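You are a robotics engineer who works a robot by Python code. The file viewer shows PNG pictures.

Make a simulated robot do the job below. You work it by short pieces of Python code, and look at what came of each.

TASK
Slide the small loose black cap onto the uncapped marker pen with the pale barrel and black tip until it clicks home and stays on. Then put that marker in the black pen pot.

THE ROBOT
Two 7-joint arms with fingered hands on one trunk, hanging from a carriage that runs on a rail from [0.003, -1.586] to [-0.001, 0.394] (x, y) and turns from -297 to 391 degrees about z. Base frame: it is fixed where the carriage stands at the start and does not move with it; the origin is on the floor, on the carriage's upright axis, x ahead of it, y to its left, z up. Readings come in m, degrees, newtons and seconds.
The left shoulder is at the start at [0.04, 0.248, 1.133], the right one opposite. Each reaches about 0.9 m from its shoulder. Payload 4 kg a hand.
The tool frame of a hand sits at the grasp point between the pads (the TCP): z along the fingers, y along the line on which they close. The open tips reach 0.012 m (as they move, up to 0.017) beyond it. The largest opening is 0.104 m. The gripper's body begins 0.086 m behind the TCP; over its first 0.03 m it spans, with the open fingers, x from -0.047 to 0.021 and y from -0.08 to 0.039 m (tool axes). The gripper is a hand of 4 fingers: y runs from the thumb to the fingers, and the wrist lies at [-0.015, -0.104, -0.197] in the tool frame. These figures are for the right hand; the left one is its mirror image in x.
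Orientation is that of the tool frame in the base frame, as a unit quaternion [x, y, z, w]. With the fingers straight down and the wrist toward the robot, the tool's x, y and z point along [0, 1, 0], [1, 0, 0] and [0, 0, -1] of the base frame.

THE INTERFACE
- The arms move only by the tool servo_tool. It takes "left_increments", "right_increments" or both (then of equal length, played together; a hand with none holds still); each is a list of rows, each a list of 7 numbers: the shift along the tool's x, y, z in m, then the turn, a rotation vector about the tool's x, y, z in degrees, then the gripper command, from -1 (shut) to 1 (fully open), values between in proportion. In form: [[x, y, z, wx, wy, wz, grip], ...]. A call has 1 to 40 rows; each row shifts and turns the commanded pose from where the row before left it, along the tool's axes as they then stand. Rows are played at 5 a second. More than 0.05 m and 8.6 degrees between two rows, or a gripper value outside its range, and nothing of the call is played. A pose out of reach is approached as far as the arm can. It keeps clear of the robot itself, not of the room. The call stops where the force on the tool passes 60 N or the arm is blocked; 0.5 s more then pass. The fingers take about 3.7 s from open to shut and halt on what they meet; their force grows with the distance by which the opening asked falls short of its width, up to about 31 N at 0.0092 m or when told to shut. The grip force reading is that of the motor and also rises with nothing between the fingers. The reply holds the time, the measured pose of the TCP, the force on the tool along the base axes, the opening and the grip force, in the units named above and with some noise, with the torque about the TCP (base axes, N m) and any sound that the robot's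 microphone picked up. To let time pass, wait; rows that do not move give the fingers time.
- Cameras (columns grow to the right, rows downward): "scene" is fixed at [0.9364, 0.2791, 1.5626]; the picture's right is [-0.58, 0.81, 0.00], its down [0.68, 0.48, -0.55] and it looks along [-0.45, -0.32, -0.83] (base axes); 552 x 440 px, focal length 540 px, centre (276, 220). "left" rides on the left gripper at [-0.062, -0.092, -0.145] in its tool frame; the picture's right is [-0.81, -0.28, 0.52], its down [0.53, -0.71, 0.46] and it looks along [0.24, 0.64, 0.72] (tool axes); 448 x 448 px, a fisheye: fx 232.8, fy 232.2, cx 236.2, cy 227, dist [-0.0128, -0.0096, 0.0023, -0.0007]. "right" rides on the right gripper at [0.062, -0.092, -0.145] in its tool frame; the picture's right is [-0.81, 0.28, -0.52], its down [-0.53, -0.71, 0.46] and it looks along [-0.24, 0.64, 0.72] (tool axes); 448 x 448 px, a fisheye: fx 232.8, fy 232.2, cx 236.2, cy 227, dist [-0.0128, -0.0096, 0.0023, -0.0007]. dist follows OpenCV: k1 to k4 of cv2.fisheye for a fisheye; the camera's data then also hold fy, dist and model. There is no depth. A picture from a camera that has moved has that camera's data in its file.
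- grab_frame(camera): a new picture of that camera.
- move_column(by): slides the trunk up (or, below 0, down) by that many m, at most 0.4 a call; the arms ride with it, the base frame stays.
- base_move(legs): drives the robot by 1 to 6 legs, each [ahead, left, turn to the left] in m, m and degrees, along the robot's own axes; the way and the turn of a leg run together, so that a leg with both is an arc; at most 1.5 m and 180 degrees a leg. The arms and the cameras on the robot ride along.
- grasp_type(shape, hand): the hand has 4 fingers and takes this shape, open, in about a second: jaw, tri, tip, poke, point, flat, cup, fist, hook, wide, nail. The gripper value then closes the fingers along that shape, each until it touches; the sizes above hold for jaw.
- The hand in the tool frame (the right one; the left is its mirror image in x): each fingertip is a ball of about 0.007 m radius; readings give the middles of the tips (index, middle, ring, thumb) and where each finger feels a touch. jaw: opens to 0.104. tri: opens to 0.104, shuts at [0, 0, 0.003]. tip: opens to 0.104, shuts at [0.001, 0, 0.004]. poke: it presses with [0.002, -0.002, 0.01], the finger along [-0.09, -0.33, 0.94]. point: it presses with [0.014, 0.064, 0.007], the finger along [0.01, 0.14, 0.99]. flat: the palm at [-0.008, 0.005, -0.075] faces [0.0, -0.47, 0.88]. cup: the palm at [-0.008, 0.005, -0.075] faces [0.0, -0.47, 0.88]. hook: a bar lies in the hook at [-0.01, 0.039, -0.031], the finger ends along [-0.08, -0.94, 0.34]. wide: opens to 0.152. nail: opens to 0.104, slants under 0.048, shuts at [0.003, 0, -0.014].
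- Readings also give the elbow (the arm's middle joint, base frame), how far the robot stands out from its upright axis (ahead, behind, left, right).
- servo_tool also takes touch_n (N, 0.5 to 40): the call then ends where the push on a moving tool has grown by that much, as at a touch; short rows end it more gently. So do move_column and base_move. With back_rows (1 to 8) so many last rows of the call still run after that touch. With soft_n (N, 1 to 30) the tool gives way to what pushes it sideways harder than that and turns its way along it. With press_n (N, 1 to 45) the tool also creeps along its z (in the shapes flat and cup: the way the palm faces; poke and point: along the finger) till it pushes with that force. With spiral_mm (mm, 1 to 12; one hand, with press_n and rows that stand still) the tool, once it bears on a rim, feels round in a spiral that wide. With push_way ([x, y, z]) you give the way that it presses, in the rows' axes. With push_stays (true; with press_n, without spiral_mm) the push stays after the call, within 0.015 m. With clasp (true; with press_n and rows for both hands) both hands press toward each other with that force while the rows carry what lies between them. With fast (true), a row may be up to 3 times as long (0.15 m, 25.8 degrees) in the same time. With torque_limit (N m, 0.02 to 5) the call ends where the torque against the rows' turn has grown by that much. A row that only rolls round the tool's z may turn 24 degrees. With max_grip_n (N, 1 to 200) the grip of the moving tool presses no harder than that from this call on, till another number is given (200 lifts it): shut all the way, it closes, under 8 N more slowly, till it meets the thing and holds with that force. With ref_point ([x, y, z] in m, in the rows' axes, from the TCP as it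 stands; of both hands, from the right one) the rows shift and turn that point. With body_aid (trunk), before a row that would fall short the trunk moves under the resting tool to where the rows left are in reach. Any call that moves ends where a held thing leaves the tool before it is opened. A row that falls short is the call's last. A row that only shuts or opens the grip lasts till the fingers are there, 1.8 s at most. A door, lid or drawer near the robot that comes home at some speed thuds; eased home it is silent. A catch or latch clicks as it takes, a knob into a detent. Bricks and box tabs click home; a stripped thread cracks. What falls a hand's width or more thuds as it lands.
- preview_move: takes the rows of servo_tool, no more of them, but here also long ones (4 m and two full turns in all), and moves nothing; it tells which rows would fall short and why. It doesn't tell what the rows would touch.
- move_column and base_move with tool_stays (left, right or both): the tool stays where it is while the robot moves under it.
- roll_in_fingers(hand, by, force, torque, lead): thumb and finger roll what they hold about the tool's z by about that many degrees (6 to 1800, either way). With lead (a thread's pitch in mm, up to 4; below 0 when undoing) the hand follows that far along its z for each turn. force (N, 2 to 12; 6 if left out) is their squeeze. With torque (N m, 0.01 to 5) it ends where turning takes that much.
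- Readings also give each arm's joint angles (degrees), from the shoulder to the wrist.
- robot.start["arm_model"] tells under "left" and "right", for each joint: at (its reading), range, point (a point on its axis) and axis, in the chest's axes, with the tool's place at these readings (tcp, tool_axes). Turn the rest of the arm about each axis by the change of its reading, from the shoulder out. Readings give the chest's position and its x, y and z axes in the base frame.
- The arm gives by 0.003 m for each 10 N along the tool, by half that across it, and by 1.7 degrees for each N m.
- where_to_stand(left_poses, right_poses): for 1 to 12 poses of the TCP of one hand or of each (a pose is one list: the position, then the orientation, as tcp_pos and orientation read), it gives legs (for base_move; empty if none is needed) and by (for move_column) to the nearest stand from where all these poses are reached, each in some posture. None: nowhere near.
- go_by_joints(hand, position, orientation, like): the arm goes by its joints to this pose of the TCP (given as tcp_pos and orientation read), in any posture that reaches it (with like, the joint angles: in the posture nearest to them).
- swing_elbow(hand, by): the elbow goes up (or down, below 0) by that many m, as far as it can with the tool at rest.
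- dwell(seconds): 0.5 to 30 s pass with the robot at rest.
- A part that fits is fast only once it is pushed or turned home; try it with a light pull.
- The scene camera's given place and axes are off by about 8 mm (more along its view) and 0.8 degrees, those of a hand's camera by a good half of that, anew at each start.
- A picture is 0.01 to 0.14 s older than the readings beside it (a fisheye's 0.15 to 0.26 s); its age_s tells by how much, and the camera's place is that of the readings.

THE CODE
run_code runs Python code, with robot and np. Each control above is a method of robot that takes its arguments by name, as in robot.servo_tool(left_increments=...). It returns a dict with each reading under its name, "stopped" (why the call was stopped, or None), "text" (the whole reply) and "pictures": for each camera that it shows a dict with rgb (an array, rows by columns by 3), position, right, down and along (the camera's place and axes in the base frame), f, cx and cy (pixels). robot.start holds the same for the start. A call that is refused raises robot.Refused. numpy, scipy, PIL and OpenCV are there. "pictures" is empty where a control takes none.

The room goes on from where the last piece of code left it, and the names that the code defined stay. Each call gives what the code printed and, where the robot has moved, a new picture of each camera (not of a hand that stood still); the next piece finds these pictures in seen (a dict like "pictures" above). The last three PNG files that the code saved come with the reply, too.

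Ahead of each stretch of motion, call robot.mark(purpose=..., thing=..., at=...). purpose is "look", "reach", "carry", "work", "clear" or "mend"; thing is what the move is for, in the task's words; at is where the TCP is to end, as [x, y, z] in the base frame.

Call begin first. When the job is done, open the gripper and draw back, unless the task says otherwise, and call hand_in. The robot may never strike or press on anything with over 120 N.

Request:
begin()

```text
The code runs in /workdir/runs/start0.
clock: 0.0
left_tcp_pos: [0.4929, 0.2562, 1.0838]
left_orientation: [0.707, 0.707, -0.001, 0.0]
left_wrist_force: [-0.3, 0.8, -0.9]
left_torque: [0.0, -0.01, -0.02]
left_width: 0.1038
left_grip_force: 0.2
left_shape: jaw
left_fingertips: [[-0.006, 0.0584, 0.0037], [0.0107, 0.0591, 0.0033], [0.0274, 0.0606, 0.0001], [-0.0001, -0.0588, 0.0023]]
left_joint angles: [62.5, 53.7, -31.9, 122.8, 61.5, -105.9, 46.6]
left_elbow: [0.2337, 0.4995, 1.0598]
right_tcp_pos: [0.6201, -0.1426, 1.1511]
right_orientation: [0.707, 0.707, 0.0, 0.0]
right_wrist_force: [-0.8, -0.1, 0.3]
right_torque: [0.0, 0.03, -0.01]
right_width: 0.1037
right_grip_force: 0.0
right_shape: jaw
right_fingertips: [[0.0062, 0.0577, 0.0023], [-0.0114, 0.0585, 0.0034], [-0.0273, 0.0582, 0.0004], [-0.0003, -0.0592, 0.0021]]
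right_joint angles: [95.7, 32.7, -64.2, 88.0, -116.3, 96.0, -132.0]
right_elbow: [0.326, -0.4013, 1.1746]
trunk travel left (down, up): [-0.415, 0.348]
robot x, y, heading: [0.0016, 0.0031, -0.2]
stands out: [0.696, 0.094, 0.583, 0.481]
chest position: [0.0004, 0.0003, 1.1313]
chest axes: [[1.0, 0.0, 0.0], [0.0, 1.0, 0.0], [0.0, 0.0, 1.0]]
at 0 s; pictures: scene, right, left
```

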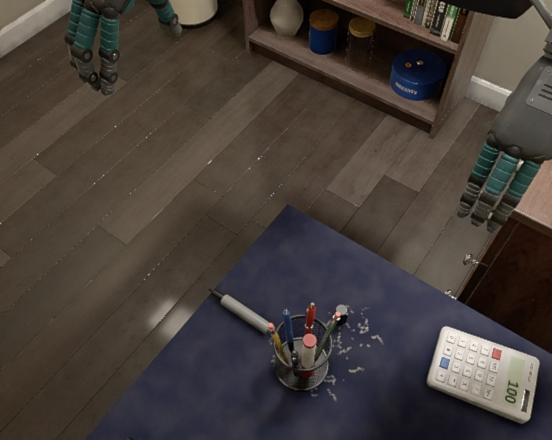

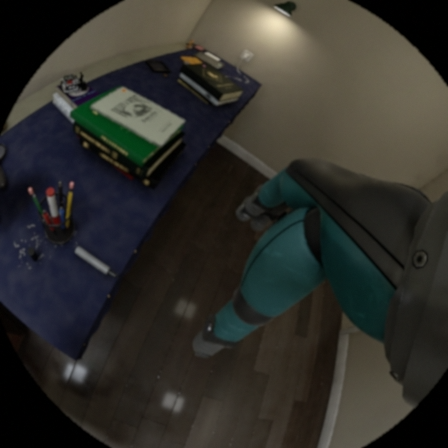

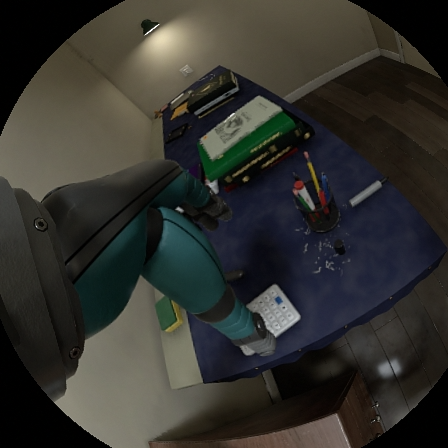

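```python
from PIL import Image
import cv2, json
S=robot.start
print(S.keys())
for k,p in S['pictures'].items():
    print(k,{a:b for a,b in p.items() if a!='rgb'})
def crop(p,box,name,s=6):
    im=Image.fromarray(np.array(p['rgb'],dtype=np.uint8)).crop(box)
    im=im.resize((im.width*s,im.height*s),Image.BICUBIC)
    im.save(name)
P0=S['pictures']
crop(P0['scene'],(190,260,390,420),'a.png',5)
crop(P0['left'],(280,140,420,290),'b.png',7)
crop(P0['right'],(0,170,140,300),'c.png',7)
print(S['arm_model'])
```

```text
dict_keys(['stopped', 'text', 'clock', 'left_tcp_pos', 'left_orientation', 'left_wrist_force', 'left_torque', 'left_width', 'left_grip_force', 'left_shape', 'left_fingertips', 'left_joint angles', 'left_elbow', 'right_tcp_pos', 'right_orientation', 'right_wrist_force', 'right_torque', 'right_width', 'right_grip_force', 'right_shape', 'right_fingertips', 'right_joint angles', 'right_elbow', 'trunk travel left (down, up)', 'robot x, y, heading', 'stands out', 'chest position', 'chest axes', 'pictures', 'arm_model'])
scene {'position': array([0.9364, 0.2791, 1.5626]), 'right': array([-0.5816,  0.8135,  0.    ]), 'down': array([ 0.6774,  0.4843, -0.5537]), 'along': array([-0.4504, -0.322 , -0.8327]), 'f': 540.4, 'cx': 276.0, 'cy': 220.0, 'age_s': 0.111}
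right {'position': array([ 0.5292, -0.0798,  1.2946]), 'right': array([ 0.2767, -0.8096,  0.5176]), 'down': array([-0.7128, -0.5342, -0.4544]), 'along': array([ 0.6444, -0.2433, -0.725 ]), 'f': 232.8, 'cx': 236.2, 'cy': 227.0, 'fy': 232.2, 'dist': array([-0.0128, -0.0096,  0.0023, -0.0007]), 'model': 'fisheye', 'age_s': 0.225}
left {'position': array([0.4005, 0.1917, 1.2277]), 'right': array([-0.2762, -0.8103, -0.517 ]), 'down': array([-0.7131,  0.5333, -0.455 ]), 'along': array([ 0.6444,  0.243 , -0.7251]), 'f': 232.8, 'cx': 236.2, 'cy': 227.0, 'fy': 232.2, 'dist': array([-0.0128, -0.0096,  0.0023, -0.0007]), 'model': 'fisheye', 'age_s': 0.19}
{'left': {'at': [62.53, 53.75, -31.9, 122.78, 61.52, -105.86, 46.64], 'range': [[-66.0, 170.0], [-23.0, 147.0], [-147.0, 147.0], [2.0, 144.0], [-164.0, 164.0], [-115.0, 115.0], [-172.0, 172.0]], 'point': [[0.04, 0.1765, 0.0], [0.04, 0.2483, 0.0], [0.0911, 0.3268, -0.0265], [0.2339, 0.5003, -0.0714], [0.3011, 0.4373, 0.0001], [0.388, 0.2702, 0.1473], [0.4211, 0.2702, 0.1033]], 'axis': [[0.0, -1.0, 0.0], [0.4613, 0.0, 0.8872], [-0.5246, -0.8064, 0.2728], [0.3636, -0.502, -0.7847], [-0.3632, 0.6993, -0.6157], [-0.5806, -0.6867, -0.4375], [-0.6017, -0.0001, 0.7987]], 'slides': [False, False, False, False, False, False, False], 'tcp': [0.4924, 0.2552, -0.05], 'tool_axes': [[-0.0002, 1.0, 0.0], [1.0, 0.0002, -0.0002], [-0.0002, 0.0, -1.0]]}, 'right': {'at': [95.7, 32.68, -64.2, 88.03, -116.31, 95.98, -132.04], 'range': [[-66.0, 170.0], [-23.0, 147.0], [-147.0, 147.0], [2.0, 144.0], [-164.0, 164.0], [-115.0, 115.0], [-172.0, 172.0]], 'point': [[0.04, -0.1765, 0.0], [0.04, -0.2483, 0.0], [0.1215, -0.3008, 0.0082], [0.3253, -0.4002, 0.042], [0.4033, -0.3344, 0.0985], [0.5154, -0.1578, 0.2142], [0.5485, -0.1578, 0.1702]], 'axis': [[0.0, -1.0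, 0.0], [0.0994, 0.0, -0.995], [0.8376, -0.5399, 0.0836], [-0.3233, -0.3664, 0.8725], [0.4689, 0.7388, 0.484], [-0.5935, 0.6694, -0.4468], [0.6016, 0.0003, -0.7988]], 'slides': [False, False, False, False, False, False, False], 'tcp': [0.6198, -0.1428, 0.0169], 'tool_axes': [[-0.0005, 1.0, 0.0001], [1.0, 0.0005, -0.0002], [-0.0002, 0.0001, -1.0]]}}
at 0 s; pictures: a.png, b.png, c.png
```

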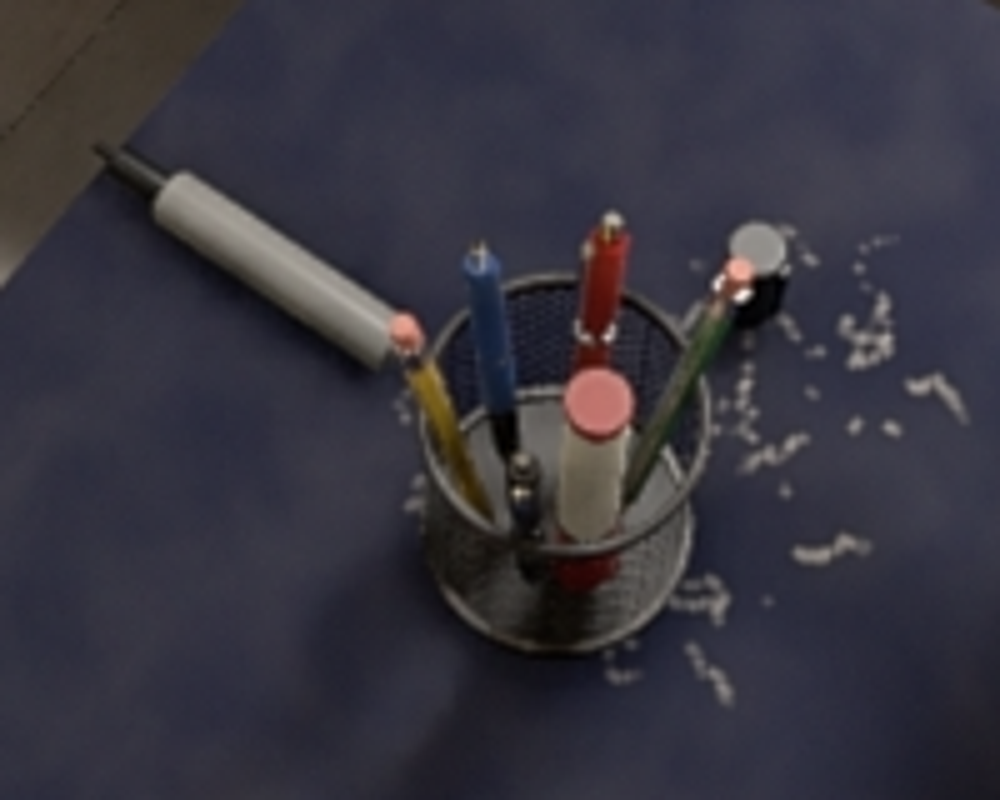

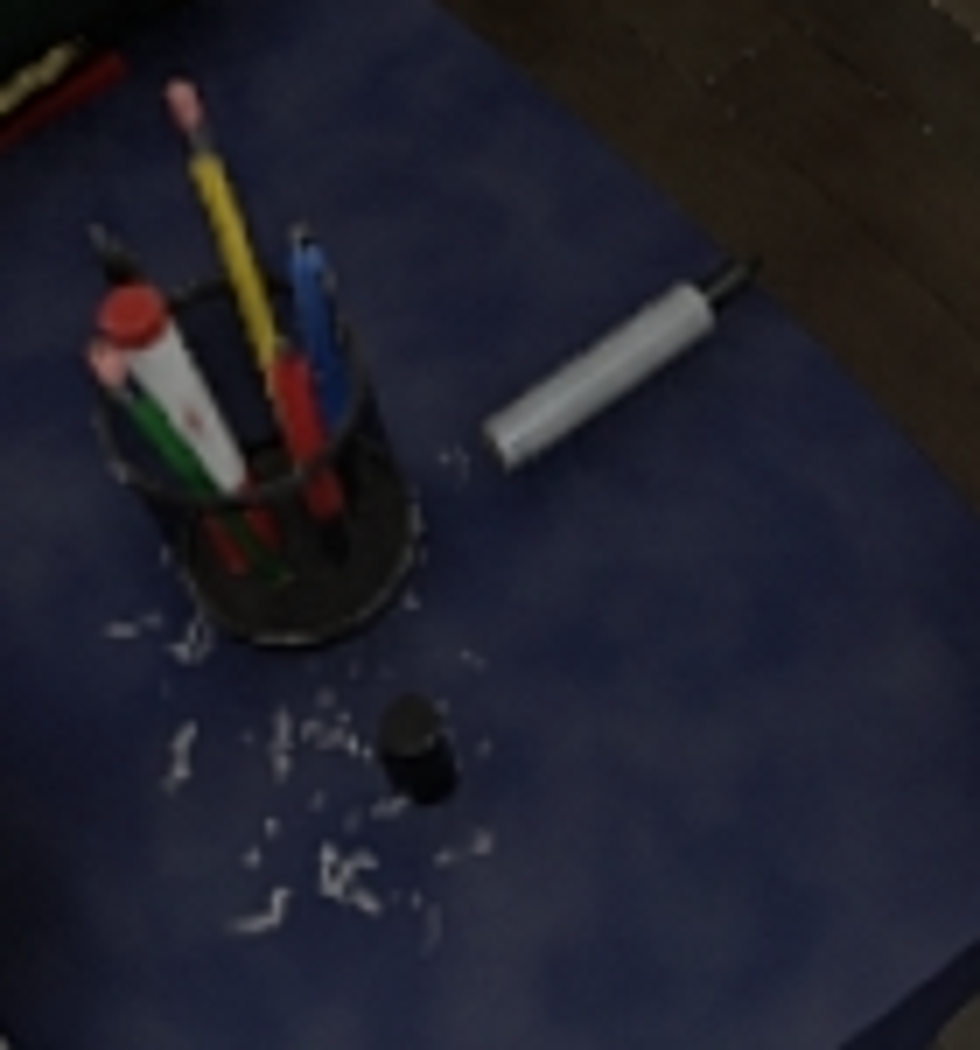

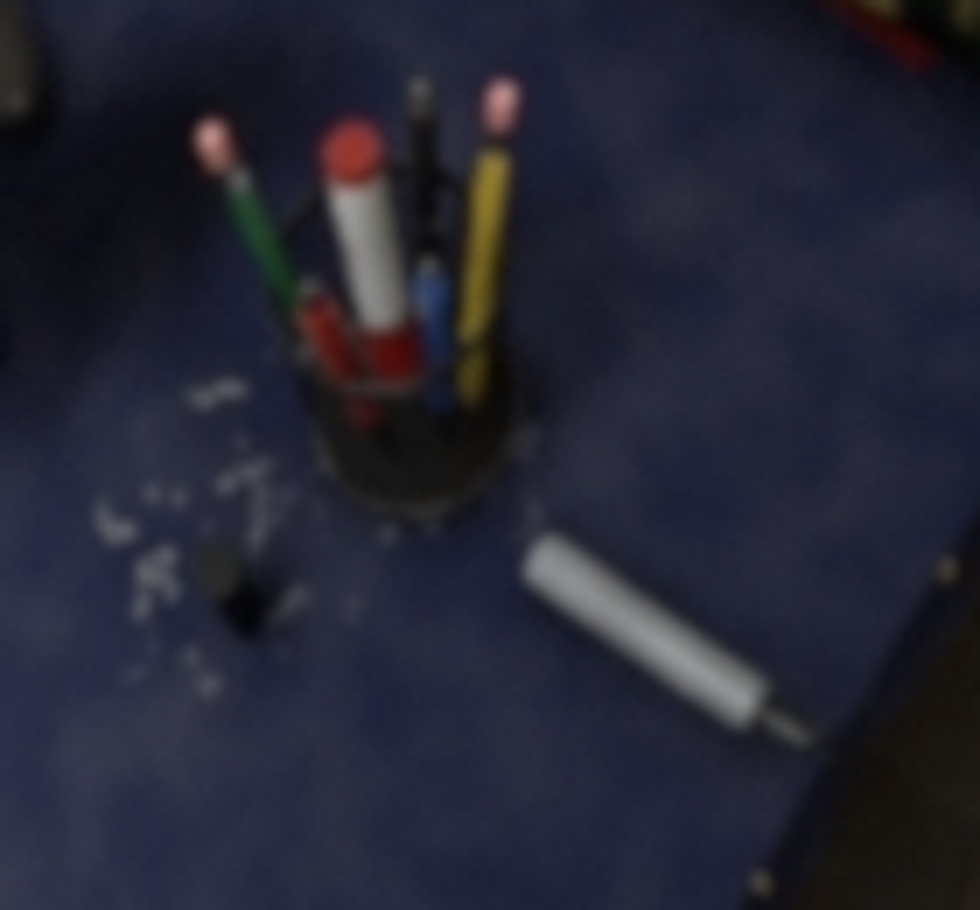

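```python
from scipy.spatial.transform import Rotation as R
from scipy.optimize import least_squares
def camR(p): 
    M=np.stack([p['right'],p['down'],p['along']],1).astype(float)
    U,_,Vt=np.linalg.svd(M); return U@Vt
def ray(p,u,v):
    if p.get('model')=='fisheye':
        x=(u-p['cx'])/p['f']; y=(v-p['cy'])/p['fy']
        td=np.hypot(x,y); k=p['dist']; t=td
        for _ in range(20):
            t=td/(1+k[0]*t**2+k[1]*t**4+k[2]*t**6+k[3]*t**8)
        d=np.array([np.sin(t)*x/td,np.sin(t)*y/td,np.cos(t)])
    else:
        d=np.array([(u-p['cx'])/p['f'],(v-p['cy'])/p['f'],1]); d/=np.linalg.norm(d)
    return np.array(p['position'],float),camR(p)@d
def proj(p,X):
    X=np.atleast_2d(X)
    d=(X-p['position'])@camR(p)
    if p.get('model')=='fisheye':
        r=np.hypot(d[:,0],d[:,1]); t=np.arctan2(r,d[:,2]); k=p['dist']
        td=t*(1+k[0]*t**2+k[1]*t**4+k[2]*t**6+k[3]*t**8)
        return np.stack([p['cx']+p['f']*td*d[:,0]/r,p['cy']+p['fy']*td*d[:,1]/r],1)
    return np.stack([p['cx']+p['f']*d[:,0]/d[:,2],p['cy']+p['f']*d[:,1]/d[:,2]],1)
def tri(rays):
    A=np.zeros((3,3));b=np.zeros(3)
    for o,d in rays:
        M=np.eye(3)-np.outer(d,d);A+=M;b+=M@o
    X=np.linalg.solve(A,b)
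    return X,[np.linalg.norm(np.cross(X-o,d)) for o,d in rays]
def onz(r,z):
    o,d=r; return o+d*(z-o[2])/d[2]
def sc(x,y): return ray(P0['scene'],190+x/5-.5,260+y/5-.5)
def lf(x,y): return ray(P0['left'],280+x/7-.5,140+y/7-.5)
def rt(x,y): return ray(P0['right'],0+x/7-.5,170+y/7-.5)
np.set_printoptions(precision=4,suppress=True)
pts={'captop':[sc(757,247),lf(410,722),rt(220,567)],
'capbot':[sc(753,303),lf(430,778),rt(248,615)],
'shoulder':[sc(170,193),lf(700,302),rt(757,708)],
'butt':[sc(392,345),lf(497,447),rt(535,557)],
'tip':[sc(97,148),lf(760,260),rt(828,750)],
'redtop':[sc(600,400),lf(132,308),rt(352,150)],
'yellowtop':[sc(403,325),lf(178,92),rt(503,92)],
'greentop':[sc(739,268),lf(100,355),rt(210,132)],
'bluetop':[sc(479,250),lf(300,235),rt(430,265)],
'redpen':[sc(612,220),lf(285,345),rt(310,288)],
'blackpen':[sc(521,462),lf(97,233),rt(420,88)],
'corner':[ray(P0['scene'],288.5,205),ray(P0['left'],447,250),ray(P0['right'],77,359)]}
for k,v in pts.items():
    X,e=tri(v); print(k,X,np.array(e), tri(v[1:])[0])
```

```text
captop [0.5972 0.1558 0.8019] [0.0046 0.0063 0.0031] [0.5926 0.1513 0.8151]
capbot [0.5965 0.1569 0.7602] [0.0058 0.0073 0.0025] [0.592  0.1515 0.7752]
shoulder [ 0.6762 -0.013   0.7712] [0.0055 0.007  0.0032] [ 0.6689 -0.0132  0.7867]
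butt [0.6757 0.0771 0.7707] [0.0049 0.0068 0.0052] [0.6667 0.0752 0.7883]
tip [ 0.677  -0.0413  0.7714] [0.0052 0.0074 0.0039] [ 0.6689 -0.0401  0.7879]
redtop [0.6987 0.1615 0.8976] [0.0042 0.006  0.0043] [0.6903 0.1572 0.9091]
yellowtop [0.7232 0.118  0.9328] [0.0037 0.0053 0.0042] [0.7149 0.1155 0.9422]
greentop [0.6613 0.1778 0.9324] [0.0038 0.0052 0.0046] [0.6543 0.1739 0.9422]
bluetop [0.6841 0.1135 0.9022] [0.0041 0.0058 0.004 ] [0.6768 0.1107 0.9129]
redpen [0.6566 0.1368 0.9026] [0.0046 0.0066 0.0041] [0.6496 0.1331 0.9139]
blackpen [0.7252 0.1563 0.9025] [0.004  0.0055 0.0051] [0.7156 0.1526 0.914 ]
corner [ 0.4584 -0.0411  0.756 ] [0.0072 0.0072 0.002 ] [ 0.4585 -0.0433  0.7642]
at 0 s; pictures: none, as the robot has not moved
```

```python
def grab(cam,n=6):
    acc=None
    for i in range(n):
        r=robot.grab_frame(camera=cam)
        p=r['pictures'][cam]
        a=np.array(p['rgb'],float)
        acc=a if acc is None else acc+a
    p=dict(p); p['rgb']=acc/n; p['reply']={k:v for k,v in r.items() if k!='pictures'}
    return p
def show(p,box,name,s=6,gamma=0.7,marks=None,lines=None):
    a=np.clip(np.array(p['rgb'],float)/255,0,1)**gamma*255
    a=a[box[1]:box[3],box[0]:box[2]].astype(np.float32)
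    a=cv2.resize(a,None,fx=s,fy=s,interpolation=cv2.INTER_CUBIC)
    a=np.ascontiguousarray(np.clip(a,0,255).astype(np.uint8))
    f=lambda q:(int(round((q[0]+.5-box[0])*s)),int(round((q[1]+.5-box[1])*s)))
    if marks is not None:
        for q in marks: cv2.circle(a,f(q),3,(0,255,0),-1)
    if lines is not None:
        for L in lines:
            for i in range(len(L)-1): cv2.line(a,f(L[i]),f(L[i+1]),(255,255,0),1,cv2.LINE_AA)
    if name: Image.fromarray(a).save(name)
    return a
A0={c:grab(c,8) for c in ['scene','left','right']}
print(A0['scene']['reply'])
show(A0['scene'],(0,0,552,440),'a.png',2)
show(A0['scene'],(255,290,365,400),'b.png',10)
show(A0['left'],(0,0,448,448),'c.png',2)
```

```text
{'stopped': None, 'text': 'taken', 'taken': ''}
at 0 s; pictures: a.png, b.png, c.png
```

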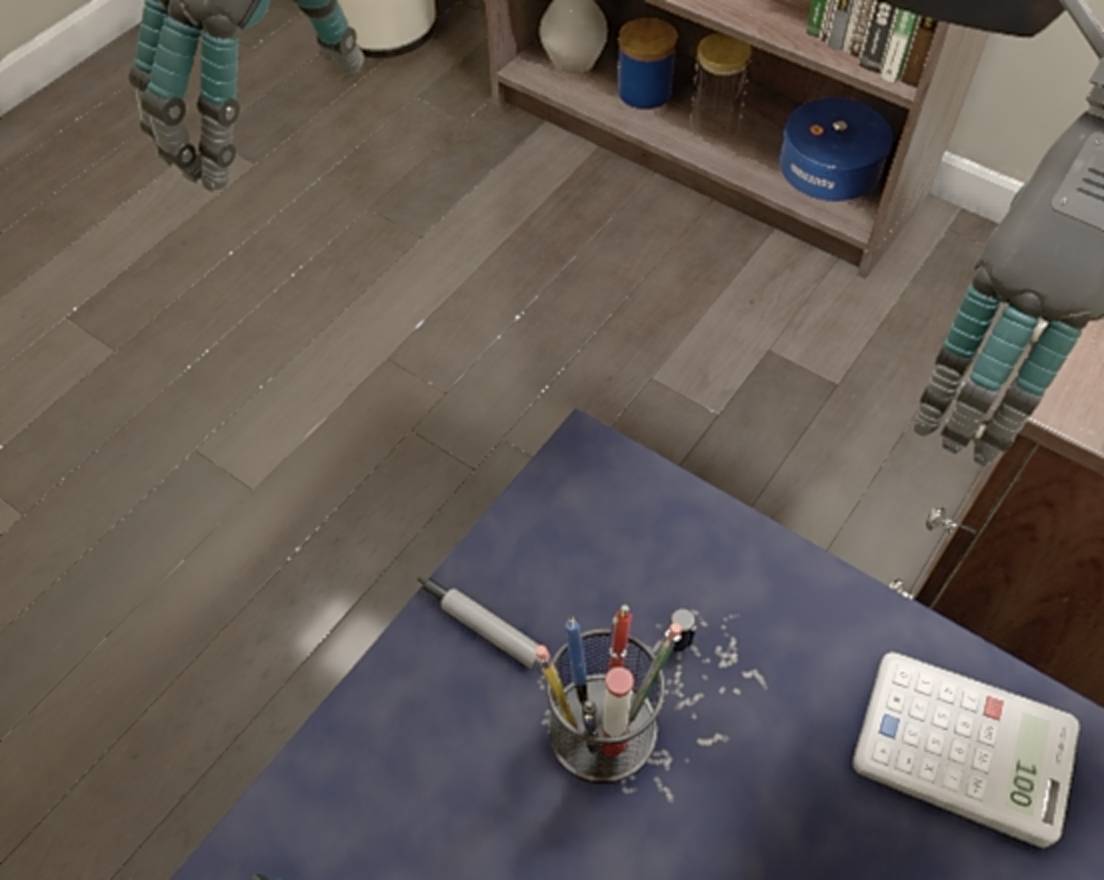

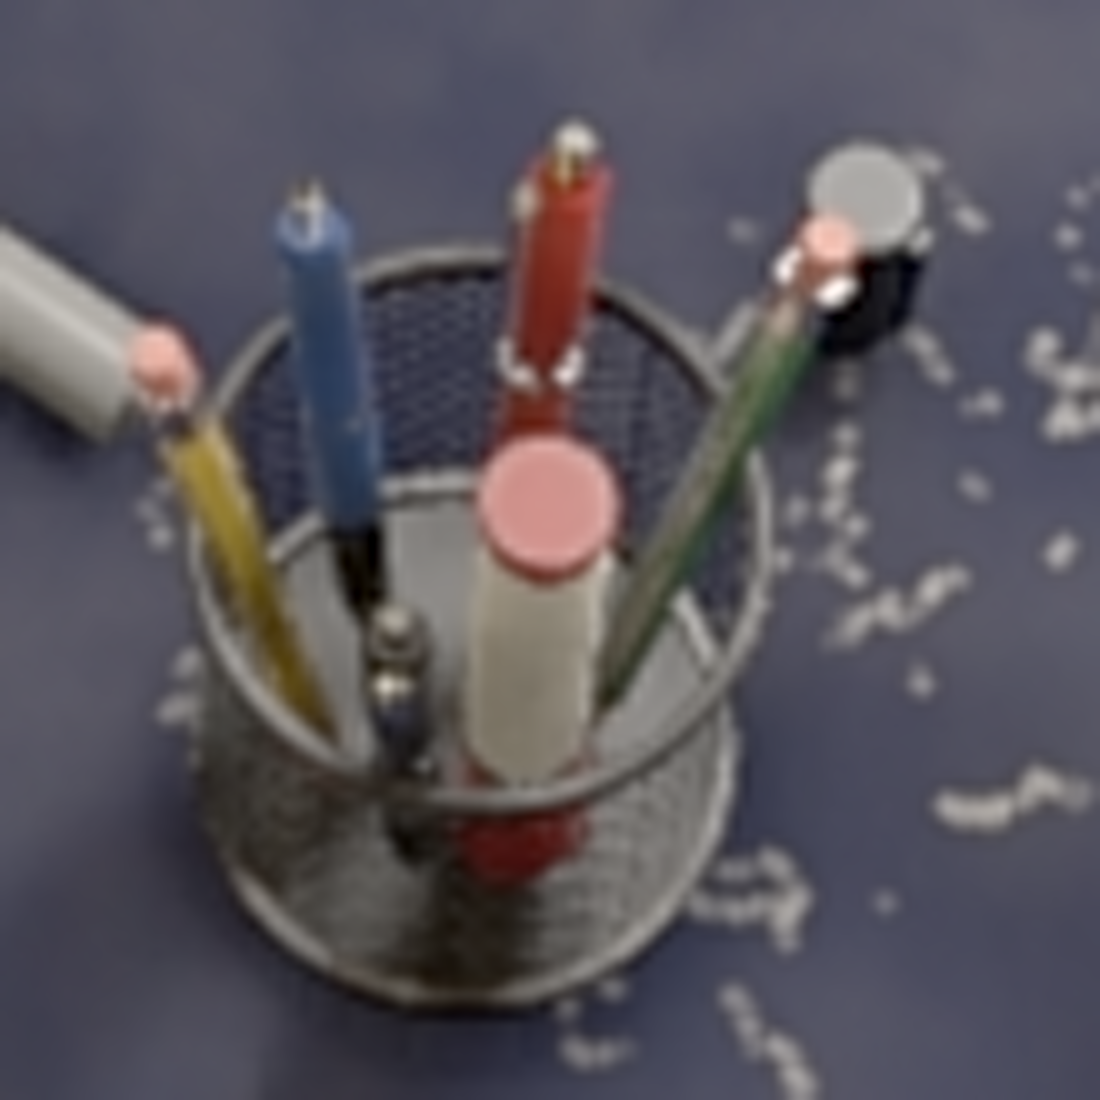

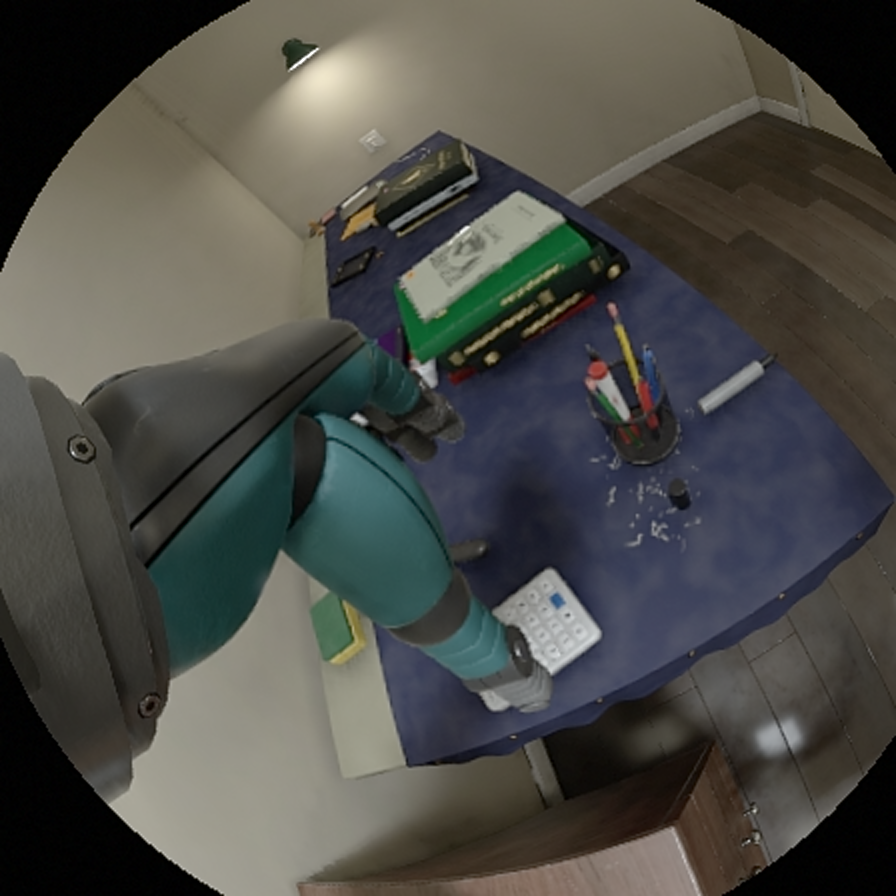

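```python
for uv in [(172,388),(152,120),(203,382)]: print(onz(ray(P0['left'],*uv),0.762))
print('cab corner',tri([ray(P0['scene'],508,210),ray(P0['left'],357,371)]))
AM=S['arm_model']
def fk(h,q,chest=np.array([0.0004,0.0003,1.1313])):
    m=AM[h]; T=np.eye(4); P=[]
    for i in range(7):
        a=np.array(m['axis'][i]);p=np.array(m['point'][i])
        P.append(T[:3,:3]@p+T[:3,3]+chest)
        Rm=R.from_rotvec(a*np.radians(q[i]-m['at'][i])).as_matrix()
        D=np.eye(4);D[:3,:3]=Rm;D[:3,3]=p-Rm@p;T=T@D
    return T[:3,:3]@np.array(m['tcp'])+T[:3,3]+chest, T[:3,:3]@np.array(m['tool_axes']).T,P
def ik(h,pos,Rm,q0,chest=np.array([0.0004,0.0003,1.1313])):
    rg=np.array(AM[h]['range'])
    def f(q):
        p,r,_=fk(h,q,chest)
        return np.r_[(p-pos)*1000,R.from_matrix(r.T@Rm).as_rotvec()*300,(q-q0)*0.02]
    s=least_squares(f,np.clip(q0,rg[:,0]+.1,rg[:,1]-.1),bounds=(rg[:,0],rg[:,1]))
    return s.x,np.linalg.norm(s.fun[:6])
DOWN=np.array([[0,1,0],[1,0,0],[0,0,-1.]]).T
def Rz(a): return R.from_euler('z',a,degrees=True).as_matrix()
def Rx(a): return R.from_euler('x',a,degrees=True).as_matrix()
def Ry(a): return R.from_euler('y',a,degrees=True).as_matrix()
def follow(h,q,poses,chest):
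    q=np.array(q,float)
    p0,R0,_=fk(h,q,chest)
    for name,p1,R1 in poses:
        p1=np.array(p1);rv=R.from_matrix(R0.T@R1).as_rotvec()
        for t in np.linspace(0,1,8)[1:]:
            q,e=ik(h,p0+(p1-p0)*t,R0@R.from_rotvec(rv*t).as_matrix(),q,chest)
        print(h,name,np.round(q),round(e,1),'elbow',fk(h,q,chest)[2][3])
        p0,R0=p1,R1
for cy in [0,0.08]:
    ch=np.array([0,cy,1.1313]);print(cy)
    follow('left',S['left_joint angles'],[('marker',[0.675,0.02,0.775],DOWN),('45',[0.52,0.10,0.98],Rx(-45)@DOWN),('90',[0.52,0.10,0.98],Rx(-90)@DOWN)],ch)
    follow('right',S['right_joint angles'],[('cap0',[0.596,0.155,0.79],DOWN),('cap45',[0.596,0.155,0.79],Rz(45)@DOWN),('cap90',[0.596,0.155,0.79],Rz(90)@DOWN),('pot90 high',[0.69,0.14,1.05],Rz(90)@DOWN),('pot45 high',[0.69,0.14,1.05],Rz(45)@DOWN),('pot45',[0.69,0.14,0.9],Rz(45)@DOWN),('pot0',[0.69,0.14,0.9],DOWN),('45',[0.52,0.0,1.05],Rx(45)@DOWN)],ch)
```

```text
[0.4589 0.6804 0.762 ]
[2.3358 0.6988 0.762 ]
[0.4556 0.5686 0.762 ]
cab corner (array([0.3679, 0.2569, 0.8996]), [np.float64(0.03710318158264481), np.float64(0.03710318158264493)])
0
left marker [ 57.  11. -63.  69.  24. -70.  52.] 0.0 elbow [0.3184 0.2818 0.9653]
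left 45 [ 34.  47. -29. 123.  59. -63.  66.] 0.0 elbow [0.1922 0.4735 0.9515]
left 90 [  7.  34. -13. 115.  94. -34.  39.] 0.0 elbow [0.1025 0.4261 0.8655]
right cap0 [  71.   -7.  -88.   61. -145.   74. -104.] 0.0 elbow [ 0.3408 -0.1763  1.0284]
right cap45 [  71.    2.  -86.   65. -122.   50. -156.] 0.0 elbow [ 0.3489 -0.2277  1.0294]
right cap90 [ 102.   -2. -133.   80.  -90.    9. -172.] 109.4 elbow [ 0.3608 -0.2146  1.1783]
right pot90 high [ 109.   10. -104.   80.  -90.   38. -172.] 184.9 elbow [ 0.3502 -0.2736  1.228 ]
right pot45 high [ 100.   -5.  -87.   45.  -90.   60. -172.] 21.0 elbow [ 0.356  -0.1919  1.1881]
right pot45 [  90.   -5.  -98.   45.  -90.   47. -172.] 13.0 elbow [ 0.3608 -0.1906  1.127 ]
right pot0 [  94.  -17. -110.   36. -103.   60. -118.] 0.0 elbow [ 0.3421 -0.1265  1.1421]
right 45 [ 105.   49.  -98.  120. -116.   41.  -76.] 0.0 elbow [ 0.2706 -0.4717  1.1874]
0.08
left marker [ 61.  -2. -66.  56.  22. -69.  56.] 0.0 elbow [0.3277 0.2908 0.983 ]
left 45 [ 39.  34. -37. 122.  46. -69.  73.] 0.0 elbow [0.2347 0.4941 0.9293]
left 90 [ 14.  32. -26. 116.  75. -26.  55.] 0.0 elbow [0.1359 0.487  0.8633]
right cap0 [  70.    7.  -86.   78. -146.   75. -104.] 0.0 elbow [ 0.3459 -0.1798  1.0195]
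right cap45 [  71.   15.  -87.   77. -121.   50. -157.] 0.0 elbow [ 0.3447 -0.225   1.0304]
right cap90 [ 103.   -3. -147.   61. -164.  -36.  -93.] 26.3 elbow [ 0.3608 -0.1343  1.1779]
right pot90 high [ 113.   -7. -147.   31. -164.  -70.  -78.] 49.5 elbow [ 0.3454 -0.1137  1.2312]
right pot45 high [ 128.    1. -147.   68. -164.  -26.  -49.] 85.7 elbow [ 0.3121 -0.1595  1.3105]
right pot45 [ 114.    1. -147.   68. -164.  -14.  -57.] 67.6 elbow [ 0.3473 -0.1568  1.2393]
right pot0 [ 103.   -2. -119.   58.  -99.   54. -110.] 0.0 elbow [ 0.3585 -0.1293  1.1883]
right 45 [ 118.   60. -113.  123. -103.   32.  -90.] 0.0 elbow [ 0.2101 -0.4355  1.2083]
at 0 s; pictures: none, as the robot has not moved
```

```python
def pose(r,h): return np.array(r[h+'_tcp_pos'],float),R.from_quat(r[h+'_orientation']).as_matrix()
def tips(r,h):
    p,M=pose(r,h); return p+np.array(r[h+'_fingertips'])@M.T
def ball(p,X,rad=0.007):
    d=X-p['position'];d/=np.linalg.norm(d);a=np.cross(d,[0.3,0.2,1]);a/=np.linalg.norm(a);b=np.cross(d,a)
    t=np.linspace(0,2*np.pi,30)[:,None]
    return proj(p,X+rad*(np.cos(t)*a+np.sin(t)*b))
def circ(c,n,rad):
    n=np.array(n,float);n/=np.linalg.norm(n);a=np.cross(n,[0.31,0.77,0.2]);a/=np.linalg.norm(a);b=np.cross(n,a)
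    t=np.linspace(0,2*np.pi,40)[:,None]
    return np.array(c)+rad*(np.cos(t)*a+np.sin(t)*b)
p=A0['scene']
a=show(p,(55,0,195,110),None,8,lines=[ball(p,X) for X in tips(S,'right')]); Image.fromarray(a).save('a.png')
a=show(p,(440,140,552,250),'b.png',8,lines=[ball(p,X) for X in tips(S,'left')])
p=A0['left'];a=show(p,(170,170,300,370),None,5,lines=[ball(p,X) for X in tips(S,'left')])
p=A0['right'];b=show(p,(170,170,300,370),None,5,lines=[ball(p,X) for X in tips(S,'right')])
Image.fromarray(np.hstack([a,b])).save('c.png')
print('cab corner',tri([ray(P0['scene'],508,210),ray(P0['left'],340,414)]))
for h in ['left','right']:
    t,M=pose(S,h);print(h,(P0[h]['position']-t)@M,(A0[h]['position']-t)@M,M.T@camR(A0[h]))
```

```text
cab corner (array([0.3001, 0.2871, 0.8229]), [np.float64(0.009026774437970075), np.float64(0.009026774437970085)])
left [-0.0647 -0.0926 -0.1437] [-0.0647 -0.0926 -0.1437] [[-0.8095  0.534   0.244 ]
 [-0.2754 -0.7125  0.6454]
 [ 0.5185  0.4553  0.7238]]
right [ 0.0628 -0.0909 -0.1435] [ 0.0628 -0.0909 -0.1435] [[-0.8096 -0.5342 -0.2433]
 [ 0.2767 -0.7129  0.6444]
 [-0.5176  0.4544  0.725 ]]
at 0 s; pictures: a.png, b.png, c.png
```

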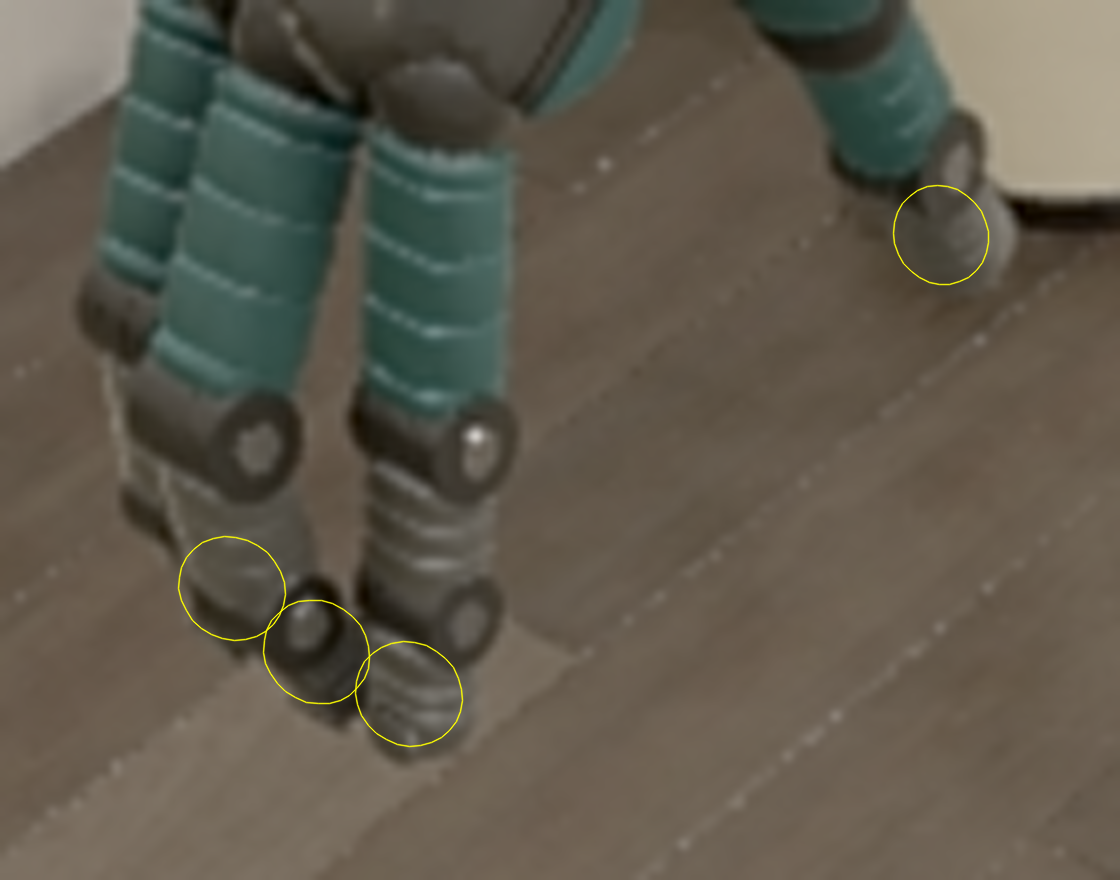

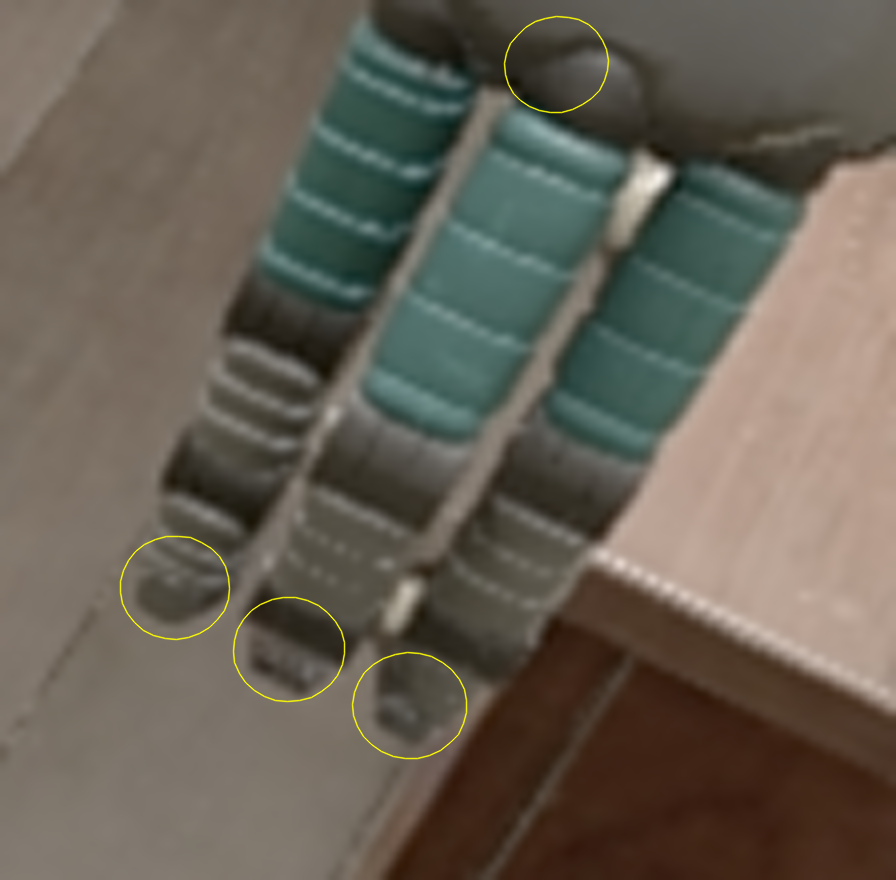

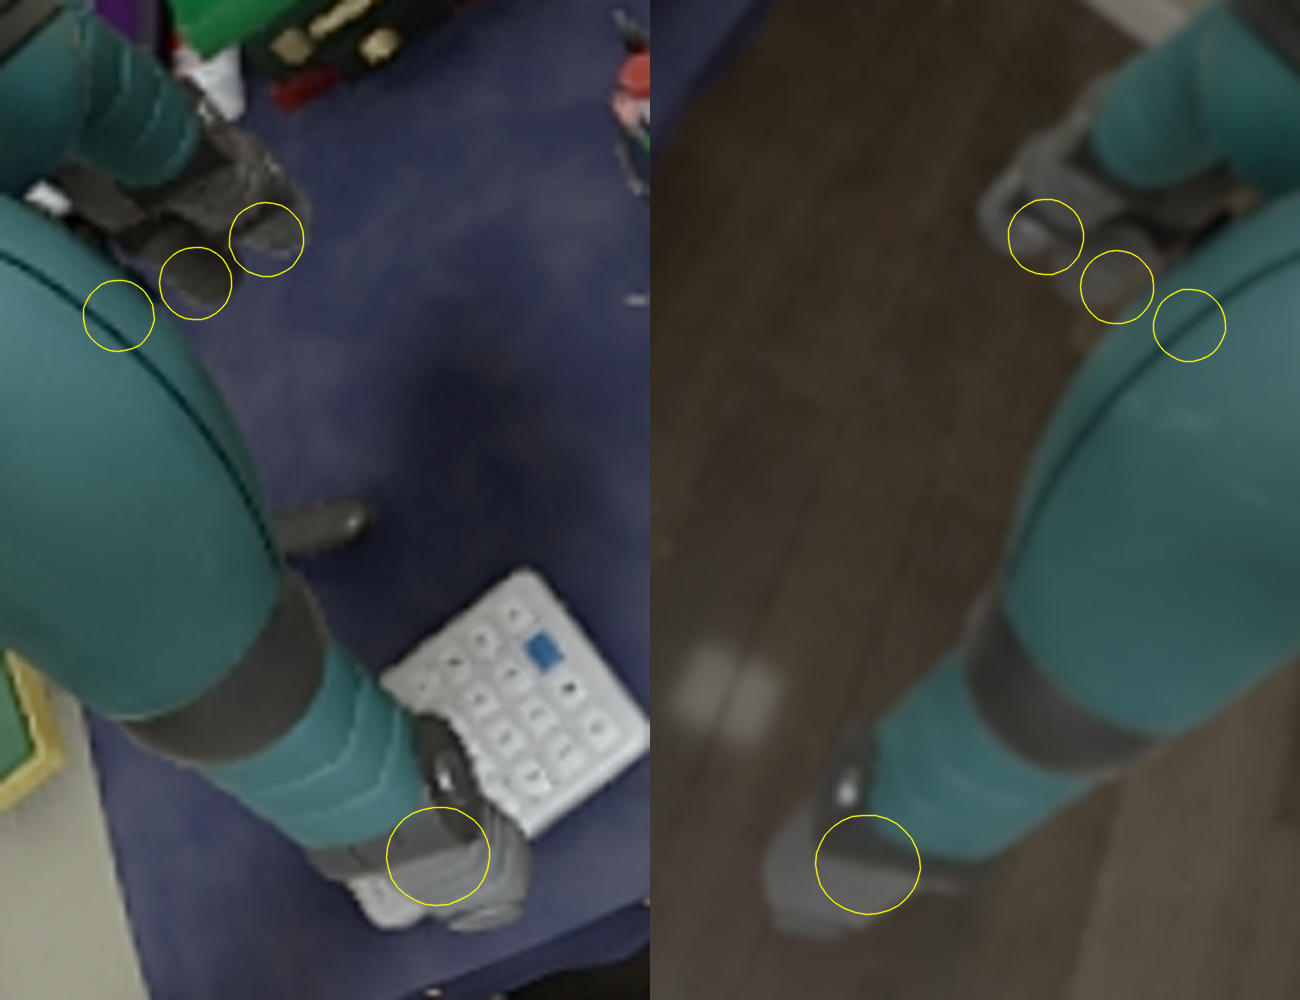

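```python
show(A0['left'],(285,145,395,280),'a.png',8,gamma=0.55)
show(A0['right'],(5,175,130,280),'b.png',8,gamma=0.55)
show(A0['scene'],(200,280,290,345),'c.png',10,gamma=0.6)
```

```text
at 0 s; pictures: a.png, b.png, c.png
```

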